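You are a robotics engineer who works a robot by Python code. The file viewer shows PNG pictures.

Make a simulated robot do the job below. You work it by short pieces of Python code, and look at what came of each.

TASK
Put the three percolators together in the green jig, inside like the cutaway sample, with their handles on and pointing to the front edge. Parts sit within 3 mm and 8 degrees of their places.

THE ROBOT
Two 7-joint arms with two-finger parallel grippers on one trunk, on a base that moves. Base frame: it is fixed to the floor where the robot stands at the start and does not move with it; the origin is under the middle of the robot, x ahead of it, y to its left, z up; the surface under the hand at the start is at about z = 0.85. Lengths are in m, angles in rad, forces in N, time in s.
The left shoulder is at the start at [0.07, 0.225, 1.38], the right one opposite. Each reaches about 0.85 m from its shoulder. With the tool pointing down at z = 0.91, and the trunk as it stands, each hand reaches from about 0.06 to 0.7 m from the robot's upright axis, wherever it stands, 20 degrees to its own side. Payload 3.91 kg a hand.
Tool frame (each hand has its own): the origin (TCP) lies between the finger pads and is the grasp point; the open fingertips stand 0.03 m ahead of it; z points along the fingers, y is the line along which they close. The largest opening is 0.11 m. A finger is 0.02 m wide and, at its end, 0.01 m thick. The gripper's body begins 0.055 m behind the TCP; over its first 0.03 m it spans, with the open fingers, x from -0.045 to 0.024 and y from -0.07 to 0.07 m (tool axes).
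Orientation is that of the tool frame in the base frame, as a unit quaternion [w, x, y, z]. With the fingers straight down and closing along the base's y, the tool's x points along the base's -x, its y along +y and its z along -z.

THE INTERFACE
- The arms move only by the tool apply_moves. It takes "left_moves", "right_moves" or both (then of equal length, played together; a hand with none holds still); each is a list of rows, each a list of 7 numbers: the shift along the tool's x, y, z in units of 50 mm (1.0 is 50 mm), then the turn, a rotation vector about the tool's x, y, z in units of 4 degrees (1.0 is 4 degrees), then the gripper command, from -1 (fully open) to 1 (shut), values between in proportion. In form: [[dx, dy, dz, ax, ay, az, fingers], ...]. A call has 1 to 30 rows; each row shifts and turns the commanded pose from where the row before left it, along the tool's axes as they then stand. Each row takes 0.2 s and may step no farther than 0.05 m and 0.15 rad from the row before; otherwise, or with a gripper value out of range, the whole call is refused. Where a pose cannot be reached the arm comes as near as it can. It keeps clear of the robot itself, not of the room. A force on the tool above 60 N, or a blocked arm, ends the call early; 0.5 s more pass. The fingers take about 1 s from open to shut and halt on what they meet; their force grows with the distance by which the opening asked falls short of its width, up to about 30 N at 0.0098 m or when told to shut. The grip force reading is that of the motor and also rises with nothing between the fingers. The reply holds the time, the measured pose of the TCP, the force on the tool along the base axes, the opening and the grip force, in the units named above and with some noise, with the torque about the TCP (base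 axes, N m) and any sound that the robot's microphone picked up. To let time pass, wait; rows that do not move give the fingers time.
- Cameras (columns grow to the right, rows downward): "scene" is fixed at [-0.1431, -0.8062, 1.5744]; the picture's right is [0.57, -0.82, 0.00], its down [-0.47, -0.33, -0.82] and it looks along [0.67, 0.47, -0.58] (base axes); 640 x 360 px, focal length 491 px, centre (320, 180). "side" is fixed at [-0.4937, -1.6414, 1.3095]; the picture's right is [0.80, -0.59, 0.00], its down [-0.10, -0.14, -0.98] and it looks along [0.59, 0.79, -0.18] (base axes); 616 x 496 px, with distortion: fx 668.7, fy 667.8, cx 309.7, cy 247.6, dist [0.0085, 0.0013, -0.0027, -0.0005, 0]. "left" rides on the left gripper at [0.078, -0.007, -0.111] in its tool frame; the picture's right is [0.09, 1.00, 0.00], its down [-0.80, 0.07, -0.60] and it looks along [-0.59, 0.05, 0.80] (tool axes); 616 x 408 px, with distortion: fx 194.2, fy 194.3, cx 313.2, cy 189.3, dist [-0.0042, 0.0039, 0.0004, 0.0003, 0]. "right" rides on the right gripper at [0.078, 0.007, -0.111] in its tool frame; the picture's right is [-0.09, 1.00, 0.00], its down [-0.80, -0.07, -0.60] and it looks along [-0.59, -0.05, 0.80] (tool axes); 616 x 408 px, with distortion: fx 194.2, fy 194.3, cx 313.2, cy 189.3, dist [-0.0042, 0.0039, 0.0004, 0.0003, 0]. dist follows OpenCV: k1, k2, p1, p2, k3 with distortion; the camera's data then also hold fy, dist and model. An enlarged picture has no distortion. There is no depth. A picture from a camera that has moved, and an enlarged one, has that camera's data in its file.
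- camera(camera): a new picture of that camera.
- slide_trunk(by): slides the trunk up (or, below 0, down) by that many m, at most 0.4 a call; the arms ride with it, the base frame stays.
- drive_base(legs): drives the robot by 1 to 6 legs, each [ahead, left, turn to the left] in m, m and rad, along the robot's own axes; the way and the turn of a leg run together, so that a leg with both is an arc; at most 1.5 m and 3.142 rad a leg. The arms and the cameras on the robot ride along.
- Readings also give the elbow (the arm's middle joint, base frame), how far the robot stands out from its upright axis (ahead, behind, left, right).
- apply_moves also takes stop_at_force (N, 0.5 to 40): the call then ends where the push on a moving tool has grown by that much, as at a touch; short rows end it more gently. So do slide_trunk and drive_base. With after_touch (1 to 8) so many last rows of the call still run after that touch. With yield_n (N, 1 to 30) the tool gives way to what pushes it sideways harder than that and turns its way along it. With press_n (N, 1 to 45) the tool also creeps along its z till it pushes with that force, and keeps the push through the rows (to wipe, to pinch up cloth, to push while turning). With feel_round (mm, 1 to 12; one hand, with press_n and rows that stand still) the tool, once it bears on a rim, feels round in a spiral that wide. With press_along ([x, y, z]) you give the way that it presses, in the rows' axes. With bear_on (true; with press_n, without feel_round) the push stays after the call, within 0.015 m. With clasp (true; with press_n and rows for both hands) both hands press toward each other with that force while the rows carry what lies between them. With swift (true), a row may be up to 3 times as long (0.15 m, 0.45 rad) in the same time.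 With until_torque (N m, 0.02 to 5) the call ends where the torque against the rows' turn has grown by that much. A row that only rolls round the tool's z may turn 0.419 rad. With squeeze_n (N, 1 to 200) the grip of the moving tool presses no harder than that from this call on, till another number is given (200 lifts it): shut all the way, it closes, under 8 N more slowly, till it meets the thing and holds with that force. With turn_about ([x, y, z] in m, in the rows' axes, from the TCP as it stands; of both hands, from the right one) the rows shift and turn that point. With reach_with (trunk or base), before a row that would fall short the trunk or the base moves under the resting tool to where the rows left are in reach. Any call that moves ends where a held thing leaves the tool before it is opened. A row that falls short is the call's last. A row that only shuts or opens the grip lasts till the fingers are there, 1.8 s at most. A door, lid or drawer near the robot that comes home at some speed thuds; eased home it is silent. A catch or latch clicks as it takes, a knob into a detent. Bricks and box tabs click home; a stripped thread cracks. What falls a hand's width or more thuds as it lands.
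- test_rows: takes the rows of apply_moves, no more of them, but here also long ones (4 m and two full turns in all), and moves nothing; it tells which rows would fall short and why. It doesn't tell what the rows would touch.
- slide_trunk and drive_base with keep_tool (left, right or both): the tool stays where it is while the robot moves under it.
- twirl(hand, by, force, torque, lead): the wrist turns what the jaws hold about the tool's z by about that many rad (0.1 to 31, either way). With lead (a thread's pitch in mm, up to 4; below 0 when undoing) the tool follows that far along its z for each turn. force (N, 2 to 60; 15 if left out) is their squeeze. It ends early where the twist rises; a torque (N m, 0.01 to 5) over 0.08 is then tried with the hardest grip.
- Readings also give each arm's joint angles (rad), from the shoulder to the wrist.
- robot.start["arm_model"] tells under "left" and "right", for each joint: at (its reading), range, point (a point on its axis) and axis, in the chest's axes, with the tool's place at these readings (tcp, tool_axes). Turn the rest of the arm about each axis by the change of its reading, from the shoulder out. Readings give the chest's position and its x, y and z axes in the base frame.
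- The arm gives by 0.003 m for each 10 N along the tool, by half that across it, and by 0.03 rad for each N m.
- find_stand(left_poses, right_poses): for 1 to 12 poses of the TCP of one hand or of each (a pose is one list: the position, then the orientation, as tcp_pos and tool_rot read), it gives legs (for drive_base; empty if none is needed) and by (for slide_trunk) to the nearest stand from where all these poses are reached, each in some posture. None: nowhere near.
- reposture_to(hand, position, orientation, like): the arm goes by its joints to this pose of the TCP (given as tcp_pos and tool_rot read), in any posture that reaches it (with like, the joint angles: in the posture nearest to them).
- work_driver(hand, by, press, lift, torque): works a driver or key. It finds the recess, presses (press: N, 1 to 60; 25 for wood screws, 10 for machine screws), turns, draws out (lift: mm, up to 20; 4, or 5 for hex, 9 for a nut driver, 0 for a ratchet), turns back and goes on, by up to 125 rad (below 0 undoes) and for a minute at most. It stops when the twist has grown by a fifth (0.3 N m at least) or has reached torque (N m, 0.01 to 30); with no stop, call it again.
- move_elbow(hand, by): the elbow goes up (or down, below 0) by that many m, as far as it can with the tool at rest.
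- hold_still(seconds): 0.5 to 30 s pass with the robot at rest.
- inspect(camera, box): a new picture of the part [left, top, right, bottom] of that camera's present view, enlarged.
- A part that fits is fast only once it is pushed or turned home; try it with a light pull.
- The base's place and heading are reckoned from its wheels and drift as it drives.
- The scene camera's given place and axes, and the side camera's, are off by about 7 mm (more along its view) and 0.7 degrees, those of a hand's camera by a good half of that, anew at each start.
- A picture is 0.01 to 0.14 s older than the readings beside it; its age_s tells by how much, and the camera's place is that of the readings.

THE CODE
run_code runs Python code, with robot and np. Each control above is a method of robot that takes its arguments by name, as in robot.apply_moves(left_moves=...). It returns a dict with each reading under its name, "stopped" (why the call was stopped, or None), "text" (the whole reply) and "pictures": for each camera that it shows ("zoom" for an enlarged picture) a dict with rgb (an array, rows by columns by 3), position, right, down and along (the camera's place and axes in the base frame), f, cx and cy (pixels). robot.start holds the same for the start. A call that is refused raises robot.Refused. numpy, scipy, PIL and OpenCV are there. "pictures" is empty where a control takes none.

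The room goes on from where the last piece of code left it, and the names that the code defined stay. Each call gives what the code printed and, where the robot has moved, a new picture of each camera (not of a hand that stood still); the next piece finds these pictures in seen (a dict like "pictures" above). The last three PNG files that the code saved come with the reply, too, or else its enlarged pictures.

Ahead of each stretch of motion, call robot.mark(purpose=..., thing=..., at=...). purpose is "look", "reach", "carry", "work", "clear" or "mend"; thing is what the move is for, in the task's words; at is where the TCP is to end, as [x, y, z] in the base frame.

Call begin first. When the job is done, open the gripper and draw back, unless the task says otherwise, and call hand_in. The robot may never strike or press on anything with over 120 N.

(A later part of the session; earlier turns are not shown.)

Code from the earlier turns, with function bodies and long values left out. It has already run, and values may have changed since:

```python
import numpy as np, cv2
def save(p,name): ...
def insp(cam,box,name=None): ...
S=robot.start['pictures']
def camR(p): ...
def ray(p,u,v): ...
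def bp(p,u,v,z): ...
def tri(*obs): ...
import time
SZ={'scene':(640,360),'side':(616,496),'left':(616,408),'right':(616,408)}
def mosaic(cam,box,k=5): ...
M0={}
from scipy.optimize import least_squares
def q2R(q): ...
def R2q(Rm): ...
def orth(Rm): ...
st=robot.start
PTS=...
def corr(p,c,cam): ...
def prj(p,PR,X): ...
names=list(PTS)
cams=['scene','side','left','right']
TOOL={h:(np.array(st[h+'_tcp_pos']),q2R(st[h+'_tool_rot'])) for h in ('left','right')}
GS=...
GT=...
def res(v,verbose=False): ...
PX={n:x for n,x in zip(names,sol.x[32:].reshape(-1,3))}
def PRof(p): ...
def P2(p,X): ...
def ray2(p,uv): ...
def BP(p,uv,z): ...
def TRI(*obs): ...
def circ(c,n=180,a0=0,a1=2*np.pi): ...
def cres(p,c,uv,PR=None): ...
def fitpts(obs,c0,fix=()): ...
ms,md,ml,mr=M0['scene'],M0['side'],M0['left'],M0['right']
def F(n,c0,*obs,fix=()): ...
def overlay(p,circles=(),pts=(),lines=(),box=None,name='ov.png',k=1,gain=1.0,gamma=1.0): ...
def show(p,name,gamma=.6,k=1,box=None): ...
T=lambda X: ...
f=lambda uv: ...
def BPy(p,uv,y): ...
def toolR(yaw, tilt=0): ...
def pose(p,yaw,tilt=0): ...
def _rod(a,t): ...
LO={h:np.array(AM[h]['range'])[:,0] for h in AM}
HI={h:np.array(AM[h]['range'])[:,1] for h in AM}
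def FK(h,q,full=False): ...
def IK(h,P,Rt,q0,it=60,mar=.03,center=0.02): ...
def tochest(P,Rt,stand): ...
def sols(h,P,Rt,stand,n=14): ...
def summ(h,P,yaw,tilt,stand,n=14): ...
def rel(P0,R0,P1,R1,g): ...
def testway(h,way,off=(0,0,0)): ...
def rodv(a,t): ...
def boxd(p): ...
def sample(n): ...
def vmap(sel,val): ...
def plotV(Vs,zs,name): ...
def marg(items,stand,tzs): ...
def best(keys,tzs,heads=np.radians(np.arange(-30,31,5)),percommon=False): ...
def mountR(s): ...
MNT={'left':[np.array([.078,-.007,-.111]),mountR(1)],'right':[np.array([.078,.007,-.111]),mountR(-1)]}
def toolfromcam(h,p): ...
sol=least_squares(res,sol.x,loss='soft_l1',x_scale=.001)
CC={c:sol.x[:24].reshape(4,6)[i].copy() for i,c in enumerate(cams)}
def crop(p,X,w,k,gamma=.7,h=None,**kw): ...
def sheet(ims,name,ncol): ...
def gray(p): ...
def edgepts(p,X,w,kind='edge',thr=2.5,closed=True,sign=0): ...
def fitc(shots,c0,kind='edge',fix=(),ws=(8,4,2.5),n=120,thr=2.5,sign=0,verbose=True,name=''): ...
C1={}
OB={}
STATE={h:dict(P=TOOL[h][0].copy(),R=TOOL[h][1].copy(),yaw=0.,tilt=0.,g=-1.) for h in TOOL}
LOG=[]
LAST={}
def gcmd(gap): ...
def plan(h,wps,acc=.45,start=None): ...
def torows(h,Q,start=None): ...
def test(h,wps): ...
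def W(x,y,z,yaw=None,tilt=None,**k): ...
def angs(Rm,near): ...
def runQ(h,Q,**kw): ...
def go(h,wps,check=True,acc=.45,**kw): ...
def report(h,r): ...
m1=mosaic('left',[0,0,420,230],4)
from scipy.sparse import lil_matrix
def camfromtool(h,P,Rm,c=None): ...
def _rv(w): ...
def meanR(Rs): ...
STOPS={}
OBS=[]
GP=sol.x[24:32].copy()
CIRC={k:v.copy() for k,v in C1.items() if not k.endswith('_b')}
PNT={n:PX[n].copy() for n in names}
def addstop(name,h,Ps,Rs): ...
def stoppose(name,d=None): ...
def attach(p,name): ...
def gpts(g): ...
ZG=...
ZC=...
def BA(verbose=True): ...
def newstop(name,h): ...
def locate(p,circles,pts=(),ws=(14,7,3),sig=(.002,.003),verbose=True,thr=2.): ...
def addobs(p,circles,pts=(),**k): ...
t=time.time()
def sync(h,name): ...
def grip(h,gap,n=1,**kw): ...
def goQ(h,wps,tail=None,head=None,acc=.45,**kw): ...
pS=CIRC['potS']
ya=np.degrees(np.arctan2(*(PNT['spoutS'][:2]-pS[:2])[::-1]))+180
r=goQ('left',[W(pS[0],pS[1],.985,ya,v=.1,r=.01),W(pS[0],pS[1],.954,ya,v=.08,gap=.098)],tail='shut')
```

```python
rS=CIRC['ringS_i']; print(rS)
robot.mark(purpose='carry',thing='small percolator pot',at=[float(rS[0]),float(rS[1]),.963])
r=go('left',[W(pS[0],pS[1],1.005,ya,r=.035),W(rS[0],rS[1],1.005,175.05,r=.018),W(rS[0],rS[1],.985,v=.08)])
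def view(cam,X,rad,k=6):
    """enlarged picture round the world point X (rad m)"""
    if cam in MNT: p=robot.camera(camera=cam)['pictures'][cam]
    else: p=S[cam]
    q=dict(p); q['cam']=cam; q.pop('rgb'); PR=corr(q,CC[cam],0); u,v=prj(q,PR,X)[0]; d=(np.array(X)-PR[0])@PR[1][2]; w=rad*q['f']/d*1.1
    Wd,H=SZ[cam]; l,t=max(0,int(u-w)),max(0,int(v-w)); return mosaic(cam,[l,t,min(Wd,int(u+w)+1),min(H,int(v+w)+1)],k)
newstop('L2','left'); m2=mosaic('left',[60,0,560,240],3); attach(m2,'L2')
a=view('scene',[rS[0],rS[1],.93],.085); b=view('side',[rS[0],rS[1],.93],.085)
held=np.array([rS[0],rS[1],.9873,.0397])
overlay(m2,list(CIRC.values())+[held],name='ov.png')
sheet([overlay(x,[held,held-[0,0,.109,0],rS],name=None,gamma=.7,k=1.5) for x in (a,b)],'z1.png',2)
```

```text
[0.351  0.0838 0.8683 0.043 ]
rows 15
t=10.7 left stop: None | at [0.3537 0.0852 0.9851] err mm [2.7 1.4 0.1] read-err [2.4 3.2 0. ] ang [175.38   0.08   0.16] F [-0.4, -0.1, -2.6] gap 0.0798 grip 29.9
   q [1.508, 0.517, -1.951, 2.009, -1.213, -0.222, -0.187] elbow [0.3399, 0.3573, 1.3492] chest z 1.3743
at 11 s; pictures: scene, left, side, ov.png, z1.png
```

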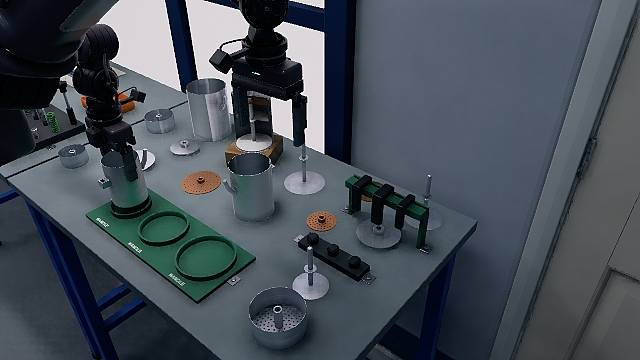

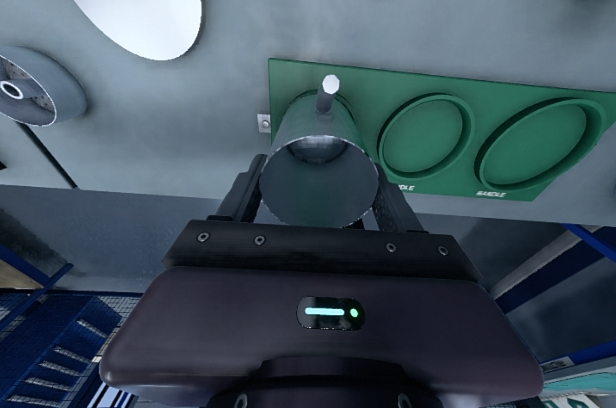

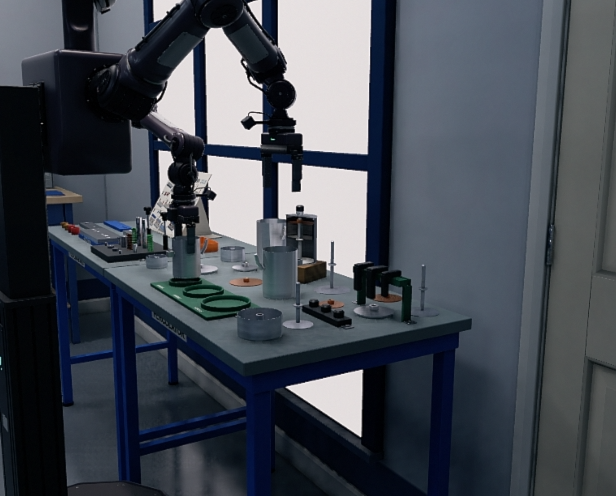

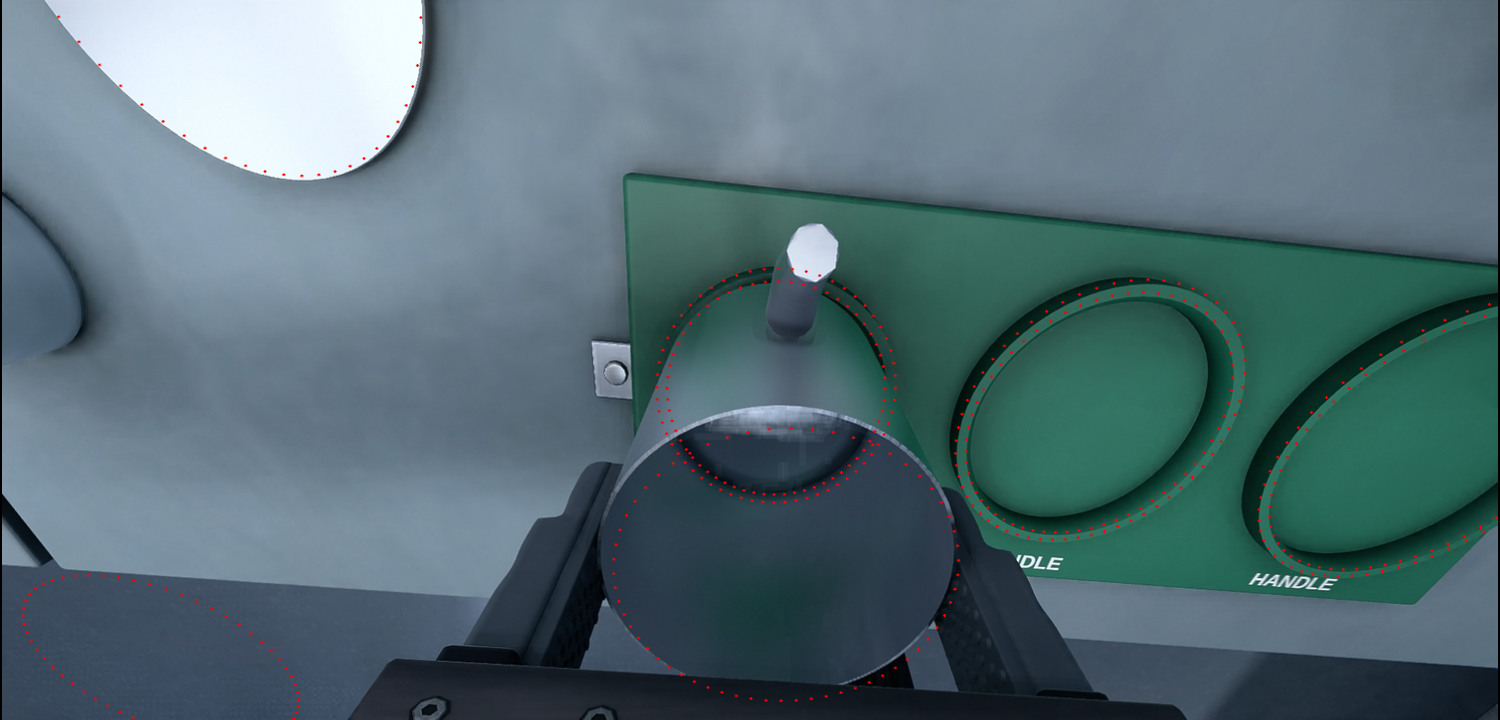

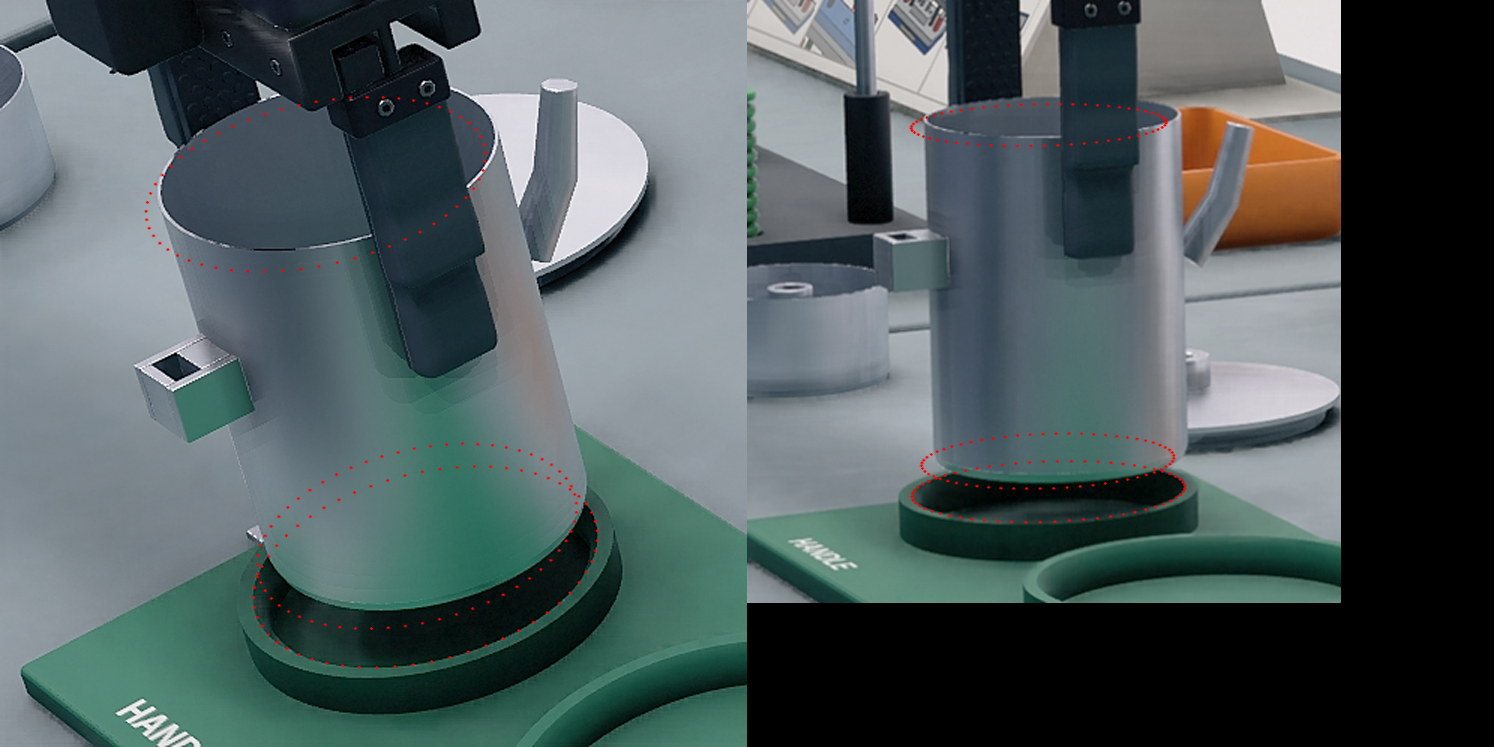

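```python
addobs(m2,[('lidL',(100,230)),'ringM_i','ringM_o','ringL_i','ringL_o'],[('scrJL',(616,372)),('jigBL',(626,177)),('jigFR',(1415,603))],ws=(5,3,2),sig=(.005,.01),thr=1.2)
print(stoppose('L2')[0],angs(stoppose('L2')[1],175))
c1,e=fitpts([(a,(np.array([(159,188),(495,130),(270,250)])+.5)/1.5-.5),(b,(np.array([(924-747,119),(1182-747,113),(1040-747,137)])+.5)/1.5-.5)],held,fix=(3,)); print(c1,e)
cf,obf=fitc([a,b],c1,'ridge',ws=(4,2.5),name='fixed')
ch,obh=fitc([m2],c1,'ridge',ws=(8,4,2.5),fix=(3,),name='hand')
CIRC['potS_h']=cf.copy()
for p,uv in obf+obh: OBS.append(('c',p,'potS_h',uv[::2]))
BA(); print(CIRC['potS_h'],CIRC['ringS_i'],stoppose('L2')[0],angs(stoppose('L2')[1],175))
P,Rm=stoppose('L2'); print('in tool',Rm.T@(CIRC['potS_h'][:3]-P))
```

```text
L2 d [ 1.4  0.7 -0.5 -1.1  1.9  0.2] [('lidL', 42, 0.08), ('ringM_i', 120, 0.07), ('ringM_o', 120, 0.12), ('ringL_i', 74, 0.11), ('ringL_o', 72, 0.08)]
[0.355  0.0868 0.9846] (np.float64(175.3671076997458), np.float64(0.16813319562521567), np.float64(0.20415466408149013))
[0.3572 0.0868 0.9889 0.0397] 0.9469820359550698
fixed [0.3572 0.0868 0.989  0.0398] D=79.6 scene 68/72 0.38|side 74/87 0.79
hand [0.3574 0.0867 0.9889 0.0397] D=79.4 left 71/72 0.27
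BA it 2 rms 0.40611482480623207
scene [ 2.8  0.5 -1.5 -1.1  3.4 -3.4] +- [1.3 0.9 1.7 0.4 1.  0.7]
side [-0.5 -0.9 10.6  5.1 -5.9  6.2] +- [2.2 1.1 3.1 0.4 1.1 0.4]
left [-2.4 -5.4 -1.2  7.8  9.5 -1.9] +- [0.2 0.4 0.8 1.  1.1 1.1]
right [-4.   0.9  2.2  1.   2.3 -4.2] +- [0.2 0.4 0.8 1.4 1.4 1.2]
g [ 0.0221  0.0461  0.0253 -0.0619  0.0095 -0.0095  0.0552  0.0299]
left0 [-0.3  0.5  0.5 -2.6 -0.5  0.4] +- [0.5 0.4 0.4 0.9 1.  0.9]
right0 [ 0.2 -0.3 -0.2 -0.8  0.2 -0.5] +- [0.6 0.6 0.5 1.1 1.3 1.3]
L1 [-0.5 -0.6 -0.1 -0.3  0.3 -0.7] +- [0.5 0.6 0.5 1.1 0.9 1. ]
L2 [ 0.5  0.4 -0.2 -0.7  0.9  0.1] +- [0.6 0.5 0.5 1.  1.1 0.9]
[0.3568 0.0863 0.9897 0.0397] [0.3506 0.0834 0.8693 0.0429] [0.3541 0.0865 0.9849] (np.float64(175.36164164770784), np.float64(0.11280833781722513), np.float64(0.17262216106429296))
in tool [ 0.0027 -0.     -0.0048]
at 11 s; pictures: none, as the robot has not moved
```

```python
sync('left','L2')
d=np.r_[CIRC['ringS_i'][:2]-CIRC['potS_h'][:2],0]; P0=STATE['left']['P'].copy(); drop=CIRC['potS_h'][2]-(CIRC['potS'][2]+.009); print(d,drop,PNT['jigBL'],PNT['tabBR'])
r=goQ('left',[dict(p=P0+d-[0,0,.005],yaw=174.8,v=.025,r=.003),dict(p=P0+d-[0,0,drop+.002],v=.025)],stop_at_force=4)
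newstop('L3','left'); m3=mosaic('left',[60,0,560,240],3); attach(m3,'L3')
locate(m3,['ringM_i','ringM_o','ringL_i','ringL_o',('lidL',(100,200))],ws=(6,3,2),sig=(.005,.004),thr=1.2)
print(stoppose('L3')[0],angs(stoppose('L3')[1],175))
a=view('scene',[rS[0],rS[1],.92],.085); b=view('side',[rS[0],rS[1],.92],.085)
cf,obf=fitc([a,b],CIRC['potS_h']+np.r_[d[:2],-drop,0],'ridge',ws=(8,4,2.5),name='fixed')
ch,obh=fitc([m3],cf,'ridge',ws=(8,4,2.5),fix=(3,),name='hand')
sheet([overlay(x,[cf,CIRC['ringS_i']],name=None,gamma=.7,k=1.5) for x in (a,b)],'z1.png',2)
```

```text
sync [ 3.1  2.7 -0.1] ang [175.36   0.11   0.17]
[-0.0062 -0.0029  0.    ] 0.02358545151441016 [0.4242 0.136  0.8564] [ 0.7764 -0.6062  0.8462]
rows 6
t=12.7 left stop: stopped in row 6 (left hand): the force on the tool changed by as much as was asked; the commanded pose now lies on the row's line, as far along as the tool got | at [0.3465 0.0835 0.9625] err mm [-1.3 -0.   3.2] read-err [-2.1  1.6  2.7] ang [174.91   0.03  -0.1 ] F [0.9, 1.4, -0.9] gap 0.0798 grip 29.9
   q [1.459, 0.49, -1.979, 1.979, -1.18, -0.272, -0.204] elbow [0.3429, 0.3486, 1.3364] chest z 1.3743
    ["stopped in row 6 (left hand): the force on the tool changed by as much as was asked; the commanded pose now lies on the row's line, as far along as the tool got"]
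L3 d [ 0.9 -1.1  0.4 -0.5  0.5 -0.6] [('ringM_i', 120, 0.09), ('ringM_o', 120, 0.08), ('ringL_i', 60, 0.07), ('ringL_o', 60, 0.07), ('lidL', 26, 0.06)]
[0.347  0.0833 0.9626] (np.float64(174.8544839957175), np.float64(0.076430539107003), np.float64(-0.0034713187102246522))
fixed [0.3498 0.0831 0.9676 0.0397] D=79.5 scene 71/74 0.31|side 73/86 0.62
hand [0.3496 0.0831 0.9672 0.0397] D=79.5 left 62/62 0.28
at 13 s; pictures: scene, left, side, z1.png
```

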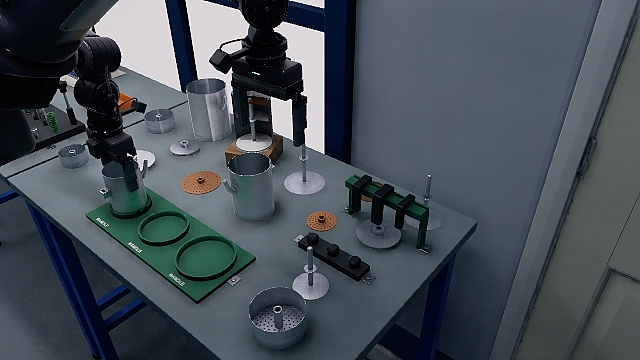

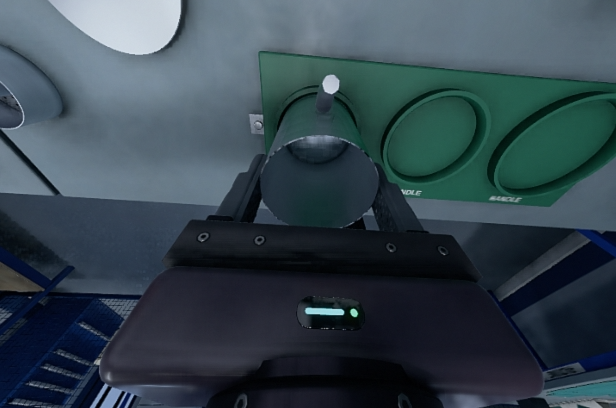

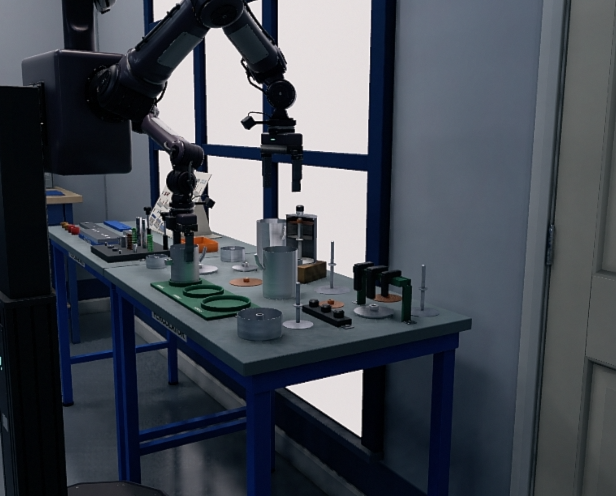

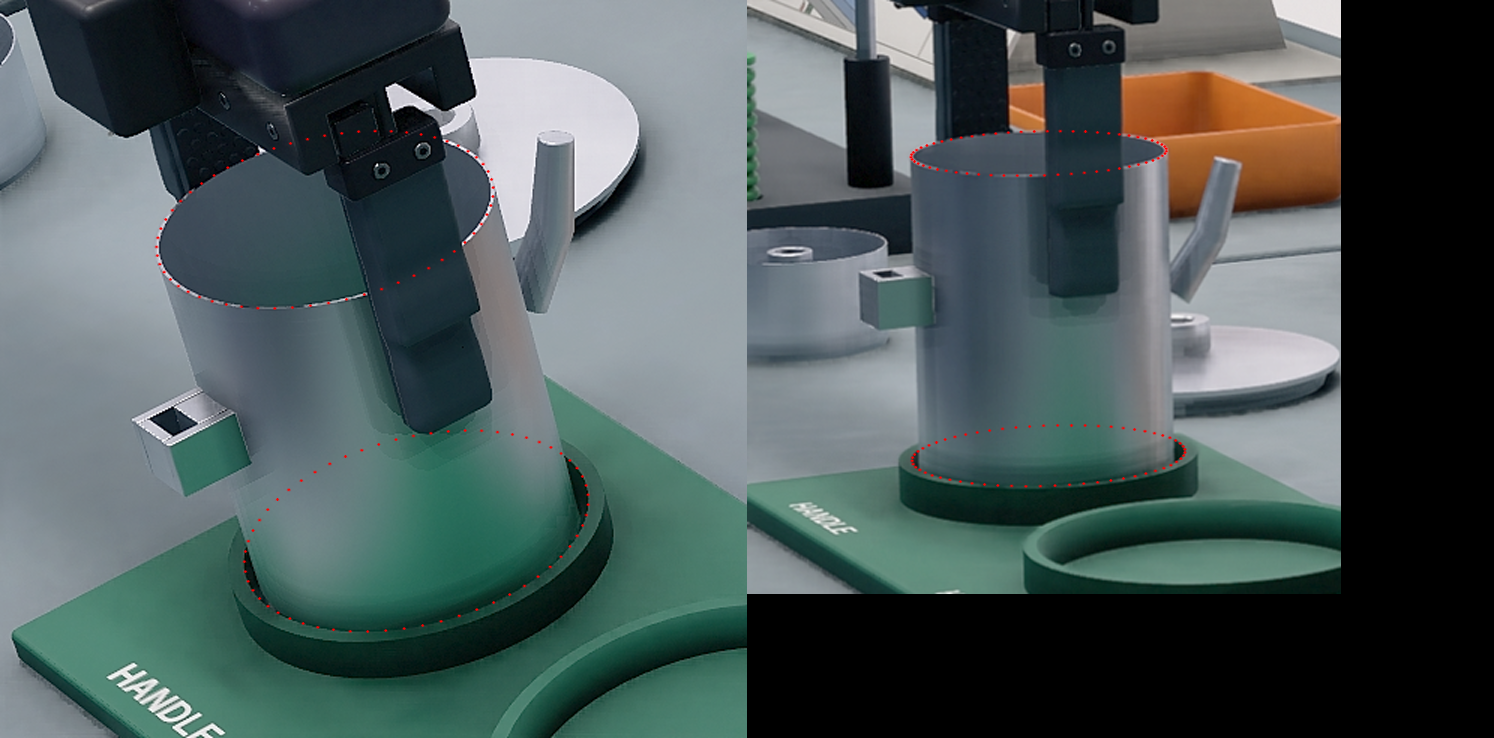

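```python
POT={'S':(cf+ch)/2}
sync('left','L3')
def release(h,gap,wps,thing,check=True,**kw):
    s=STATE[h]; s0=dict(s); s0['g']=gcmd(gap)
    Q=np.vstack([np.r_[s['P'],s['yaw'],s['tilt'],s0['g']],plan(h,wps,start=s0)])
    if check:
        t_=robot.test_rows(**{h+'_moves':torows(h,Q if len(Q)<=30 else Q[np.linspace(0,len(Q)-1,30).round().astype(int)])})
        if 'every row is in reach' not in t_['text']: raise RuntimeError(t_['text'])
    robot.mark(purpose='clear',thing=thing,at=[float(x) for x in Q[-1,:3]]); print('rows',len(Q)); return runQ(h,Q,**kw)
print('post',TRI((ms,(308,88)),(md,(322,88))))
bS=CIRC['baskS']; P=STATE['left']['P']
r=release('left',.098,[W(P[0],P[1],1.035,r=.03,v=.15),W(bS[0],bS[1],1.0,200,gap=.03,r=.05),W(bS[0],bS[1],.93,v=.12)],'small percolator pot')
```

```text
sync [ 0.5 -0.3  0.1] ang [174.85   0.08  -0.  ]
post (array([0.5012, 0.5404, 1.0031]), array([1.4, 1.4]))
rows 14
t=17.0 left stop: None | at [0.3971 0.3872 0.9295] err mm [-1.6 -1.1 -0.5] read-err [-0.7  0.2  0.7] ang [200.02   0.02   0.02] F [-0.5, -0.8, 1.0] gap 0.0304 grip 0.0
   q [1.485, 1.225, -2.094, 1.724, -0.972, -0.115, -0.75] elbow [0.1871, 0.5, 1.36] chest z 1.3763
at 17 s; pictures: scene, left, side
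```

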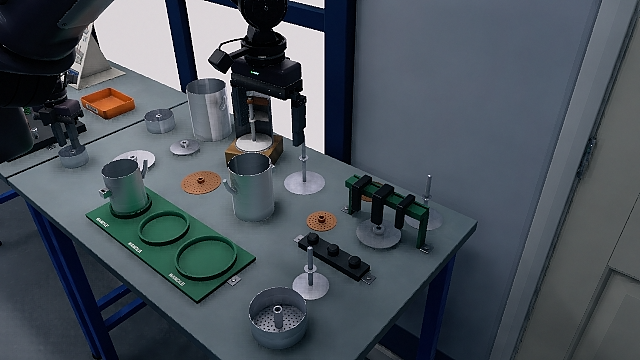

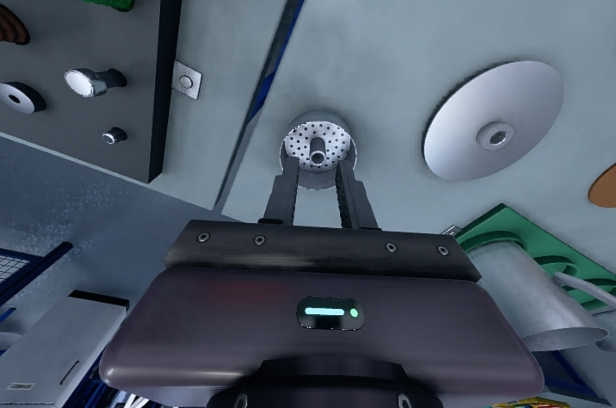

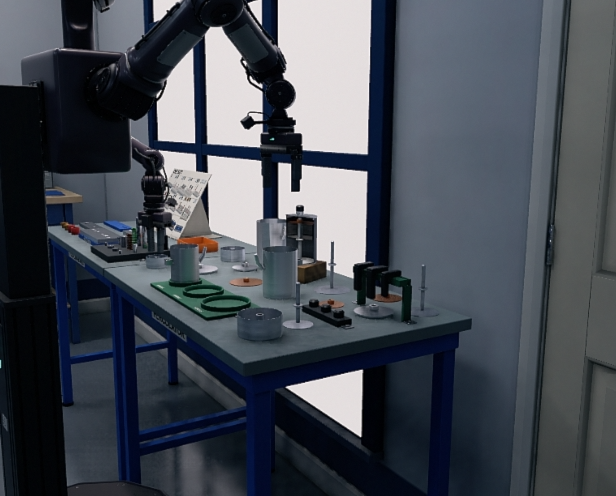

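```python
pM=CIRC['potM']; yM=np.degrees(np.arctan2(*(PNT['spoutM'][:2]-pM[:2])[::-1]))-180; print(pM,yM)
q0=np.array(LAST['right_joint angles']); stand=(0,0,0,LAST['chest position'][2]-1.3806)
for z in (1.08,):
    ss=sols('right',[pM[0],pM[1],z],toolR(yM),stand,60); ss.sort(key=lambda q:FK('right',q,True)[2][3,2])
    for q in ss:
        path=np.array([FK('right',q0+(q-q0)*t)[0] for t in np.linspace(0,1,21)])+[.005,0,1.3806+stand[3]]
        dv=np.linalg.norm(np.cross(path-path[0],(path[-1]-path[0])/np.linalg.norm(path[-1]-path[0])),axis=1).max()
        print(np.round(q,2),'elbow',np.round(FK('right',q,True)[2][3],2),'margin %.2f'%np.minimum(q-LO['right'],HI['right']-q).min(),'dev %.2f zmin %.2f'%(dv,path[:,2].min()))
```

```text
[ 0.5162 -0.1547  0.9776  0.0477] -6.776144480459749
[ 1.6   0.58 -1.73  1.53 -1.43  0.04  2.64] elbow [ 0.33 -0.37  0.01] margin 0.03 dev 0.11 zmin 1.05
[ 1.62  0.58 -1.75  1.53 -1.42  0.05  2.64] elbow [ 0.33 -0.37  0.01] margin 0.05 dev 0.10 zmin 1.05
[ 1.65  0.57 -1.79  1.54 -1.39  0.07  2.65] elbow [ 0.33 -0.37  0.02] margin 0.07 dev 0.10 zmin 1.05
[ 1.65  0.57 -1.8   1.54 -1.39  0.08  2.65] elbow [ 0.33 -0.37  0.02] margin 0.08 dev 0.10 zmin 1.05
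[ 1.65  0.57 -1.8   1.54 -1.39  0.08  2.66] elbow [ 0.33 -0.37  0.02] margin 0.08 dev 0.10 zmin 1.05
[ 1.67  0.57 -1.83  1.54 -1.37  0.09  2.66] elbow [ 0.33 -0.37  0.02] margin 0.10 dev 0.10 zmin 1.06
[ 1.68  0.57 -1.84  1.54 -1.36  0.1   2.67] elbow [ 0.33 -0.37  0.02] margin 0.10 dev 0.10 zmin 1.06
[ 1.72  0.56 -1.9   1.55 -1.32  0.13  2.68] elbow [ 0.33 -0.37  0.03] margin 0.14 dev 0.10 zmin 1.06
[ 1.73  0.55 -1.91  1.56 -1.31  0.14  2.69] elbow [ 0.33 -0.36  0.04] margin 0.15 dev 0.10 zmin 1.06
[ 1.75  0.55 -1.94  1.56 -1.3   0.16  2.7 ] elbow [ 0.33 -0.36  0.04] margin 0.17 dev 0.09 zmin 1.06
[ 1.83  0.52 -2.06  1.58 -1.21  0.22  2.74] elbow [ 0.33 -0.36  0.06] margin 0.26 dev 0.09 zmin 1.06
at 17 s; pictures: none, as the robot has not moved
```

```python
robot.mark(purpose='reach',thing='medium percolator pot',at=[float(pM[0]),float(pM[1]),.975])
r=robot.reposture_to(hand='right',position=[float(pM[0]),float(pM[1]),1.08],orientation=list(map(float,R2q(toolR(yM)))),like=[1.83,0.52,-2.06,1.58,-1.21,0.22,2.74])
STATE['right'].update(P=np.array([pM[0],pM[1],1.08]),R=toolR(yM),yaw=yM,tilt=0.); report('right',r)
newstop('R1','right'); m4=mosaic('right',[0,0,616,240],3); attach(m4,'R1')
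overlay(m4,CIRC.values(),pts=PNT.values(),name='ov.png');
```

```text
t=22.5 right stop: None | at [ 0.5151 -0.1541  1.0807] err mm [-1.1  0.6  0.7] read-err [ 0.   0.6 -1.2] ang [-6.86 -0.11 -0.28] F [-0.6, 0.7, 0.1] gap 0.11 grip 0.0
   q [1.866, 0.515, -2.096, 1.614, -1.185, 0.237, 2.768] elbow [0.3304, -0.3578, 1.4463] chest z 1.3757
at 22 s; pictures: scene, right, side, ov.png
```

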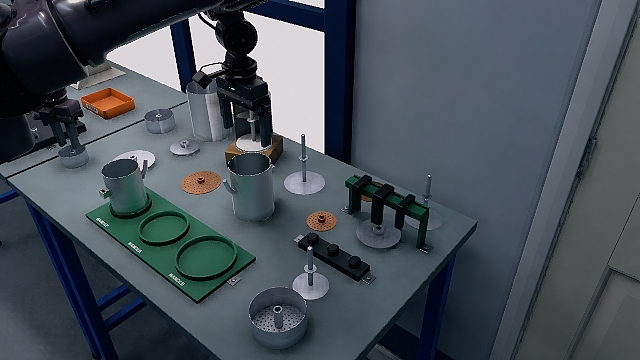

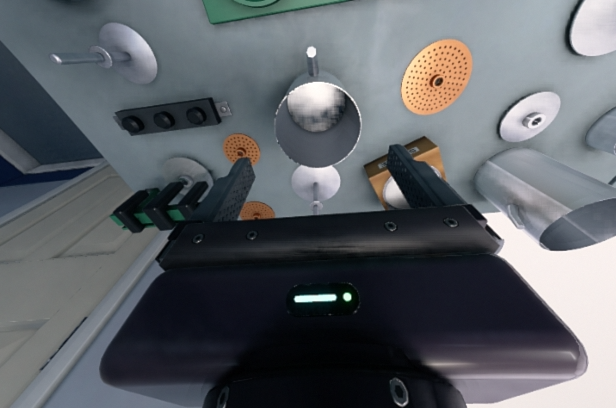

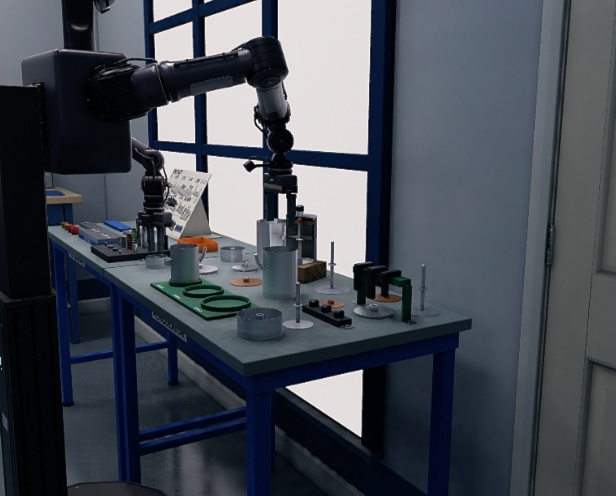

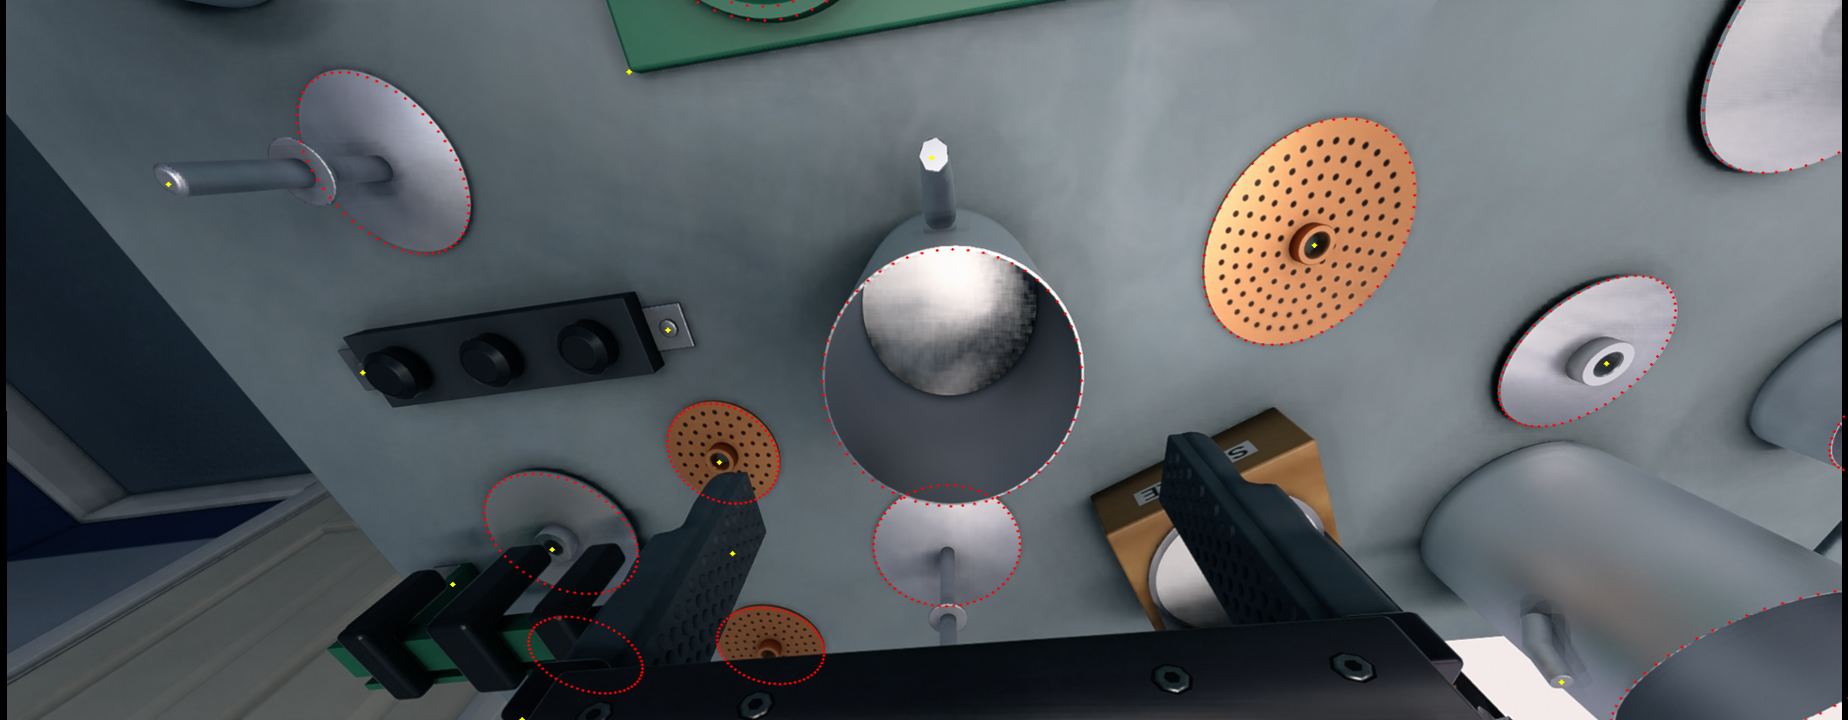

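```python
addobs(m4,['potM','stemS','spreadL','lidS',('stemL',(230,490)),('spreadS',(60,300)),('lidL',(-60,-10))],[('spoutM',(934,155)),('scrKL',(669,328)),('spoutL',(1561,682))],ws=(5,3,2))
BA(); sync('right','R1')
pM=CIRC['potM']; rM=CIRC['ringM_i']; sS=CIRC['stemS']; pS=POT['S']; print(pM,rM,sS)
r=test('right',[W(pM[0],pM[1],.975,yM),W(pM[0],pM[1],1.02,yM),W(.43,-.1,1.02,85),W(rM[0],rM[1],1.02,175),W(rM[0],rM[1],.98,175),W(rM[0],rM[1],1.05,175),W(sS[0],sS[1],1.03,150),W(sS[0],sS[1],.95,150),W(sS[0],sS[1],1.02,150),W(.37,-.15,1.11,150),W(pS[0],pS[1],1.11,150),W(pS[0],pS[1],.96,150),W(pS[0],pS[1],1.05,150),W(.58,-.495,1.05,175),W(.58,-.495,.965,175),W(.58,-.495,1.02,175),W(.4,-.15,1.08,175),W(.268,.09,1.06,175),W(.268,.09,.945,175)])
```

```text
R1 d [ 0.1 -0.4  0.5 -1.9 -1.2  1.4] [('potM', 116, 0.25), ('stemS', 102, 0.08), ('spreadL', 120, 0.11), ('lidS', 108, 0.21), ('stemL', 70, 0.09), ('spreadS', 81, 0.1), ('lidL', 15, 0.25)]
BA it 2 rms 0.39854138593531424
scene [ 2.5  0.6 -1.3 -1.2  3.3 -3.5] +- [1.2 0.8 1.6 0.4 0.9 0.7]
side [-0.9 -0.8 10.9  5.  -6.1  6.2] +- [2.1 1.1 2.9 0.4 1.1 0.4]
left [-2.4 -5.4 -1.2  7.8  9.6 -2. ] +- [0.2 0.4 0.8 1.  1.1 1.1]
right [-4.   0.9  2.3  1.5  2.4 -3.6] +- [0.1 0.4 0.8 1.1 1.2 1.1]
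g [ 0.0221  0.0461  0.0253 -0.0619  0.0095 -0.0095  0.0552  0.0299]
left0 [-0.3  0.5  0.4 -2.5 -0.5  0.4] +- [0.5 0.4 0.4 0.9 1.  0.9]
right0 [ 0.1 -0.2 -0.3 -0.3  0.7 -1.1] +- [0.5 0.6 0.4 0.9 1.1 1. ]
L1 [-0.5 -0.5 -0.2 -0.3  0.4 -0.7] +- [0.5 0.6 0.4 1.1 0.9 1. ]
L2 [ 0.5  0.4 -0.2 -0.7  0.9  0. ] +- [0.6 0.5 0.4 1.  1.1 0.9]
L3 [ 0. -0.  0. -0.  0. -0.] +- [0.8 0.8 0.8 1.5 1.5 1.5]
R1 [ 0.1 -0.3  0.3 -1.2 -0.5  0.9] +- [0.5 0.4 0.4 1.  1.1 1. ]
sync [-0.4  0.4  0.1] ang [-6.79  0.01 -0.24]
[ 0.5162 -0.1546  0.9775  0.0477] [ 0.3392 -0.0462  0.8694  0.0509] [ 0.3958 -0.4071  0.8495  0.036 ]
TEST every row is in reach
at 22 s; pictures: scene, side
```

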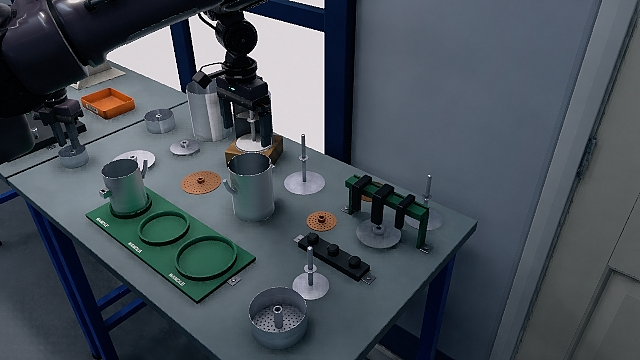

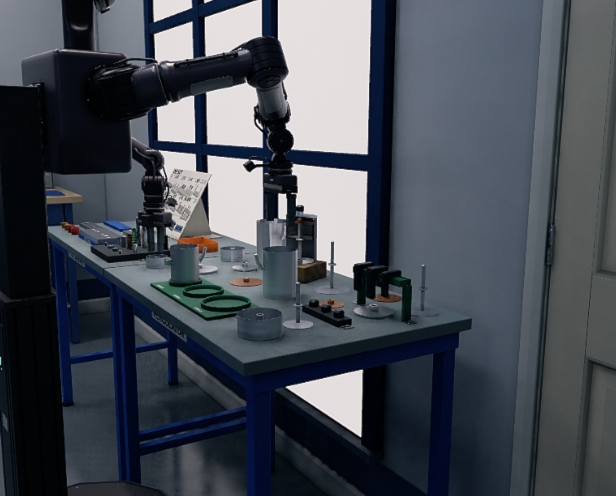

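```python
r=goQ('right',[W(pM[0],pM[1],1.02,yM,v=.15,r=.01),W(pM[0],pM[1],.975,yM,v=.08)],tail='shut')
assert .092<r['right_finger_gap']<.099
robot.mark(purpose='carry',thing='medium percolator pot',at=[float(rM[0]),float(rM[1]),.985])
r=go('right',[W(pM[0],pM[1],1.025,yM,r=.035),W(.44,-.115,1.025,90,r=.05),W(rM[0],rM[1],1.025,175.05,r=.018),W(rM[0],rM[1],1.005,v=.08)])
def handshot(h,name,box=(0,0,616,245),k=3):
    newstop(name,h); m=mosaic(h,list(box),k); attach(m,name); return m
def heldfit(shots,c0,kind,name='',fixr=True,ws=(12,6,3,2.5),thr=2.5,**k):
    return fitc(shots,c0,kind,ws=ws,fix=(3,) if fixr else (),name=name,thr=thr,**k)
m5=handshot('right','R2')
a=view('scene',[rM[0],rM[1],.94],.095); b=view('side',[rM[0],rM[1],.94],.095)
P,Rm=stoppose('R2')
ch,obh=heldfit([m5],np.r_[P[:2],P[2]+.0025,.0477],'ridge','hand',ws=(20,10,5,2.5)); cf,obf=heldfit([a,b],ch,'ridge','fixed',ws=(6,3,2.5))
overlay(m5,[v for k,v in CIRC.items() if k not in('potS','potS_h','potM')]+[ch],pts=PNT.values(),name='ov.png')
sheet([overlay(x,[cf,rM],name=None,gamma=.7,k=1.3) for x in (a,b)],'z1.png',2)
```

```text
rows 7
t=25.1 right stop: None | at [ 0.5159 -0.1556  0.9736] err mm [-0.3 -1.  -1.4] read-err [ 0.1 -1.1 -0.5] ang [-6.83 -0.19 -0.13] F [0.4, -0.1, -0.1] gap 0.0958 grip 30.4
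   q [1.628, 0.468, -2.121, 1.47, -1.054, 0.098, 2.707] elbow [0.3467, -0.3461, 1.3784] chest z 1.3731
rows 27
t=31.0 right stop: None | at [ 0.3381 -0.0475  1.0044] err mm [-1.1 -1.3 -0.6] read-err [-0.2 -1.2 -1.2] ang [175.2   -0.04   0.1 ] F [0.7, 0.4, -2.9] gap 0.0958 grip 30.0
   q [1.911, 0.159, -2.307, 2.066, -0.824, 0.002, 0.298] elbow [0.3576, -0.2582, 1.4622] chest z 1.3755
hand [ 0.3391 -0.0474  1.0077  0.0477] D=95.4 right 56/56 0.29
fixed [ 0.3403 -0.0475  1.0076  0.0477] D=95.4 scene 78/79 0.40|side 77/83 0.70
at 31 s; pictures: scene, right, side, ov.png, z1.png
```

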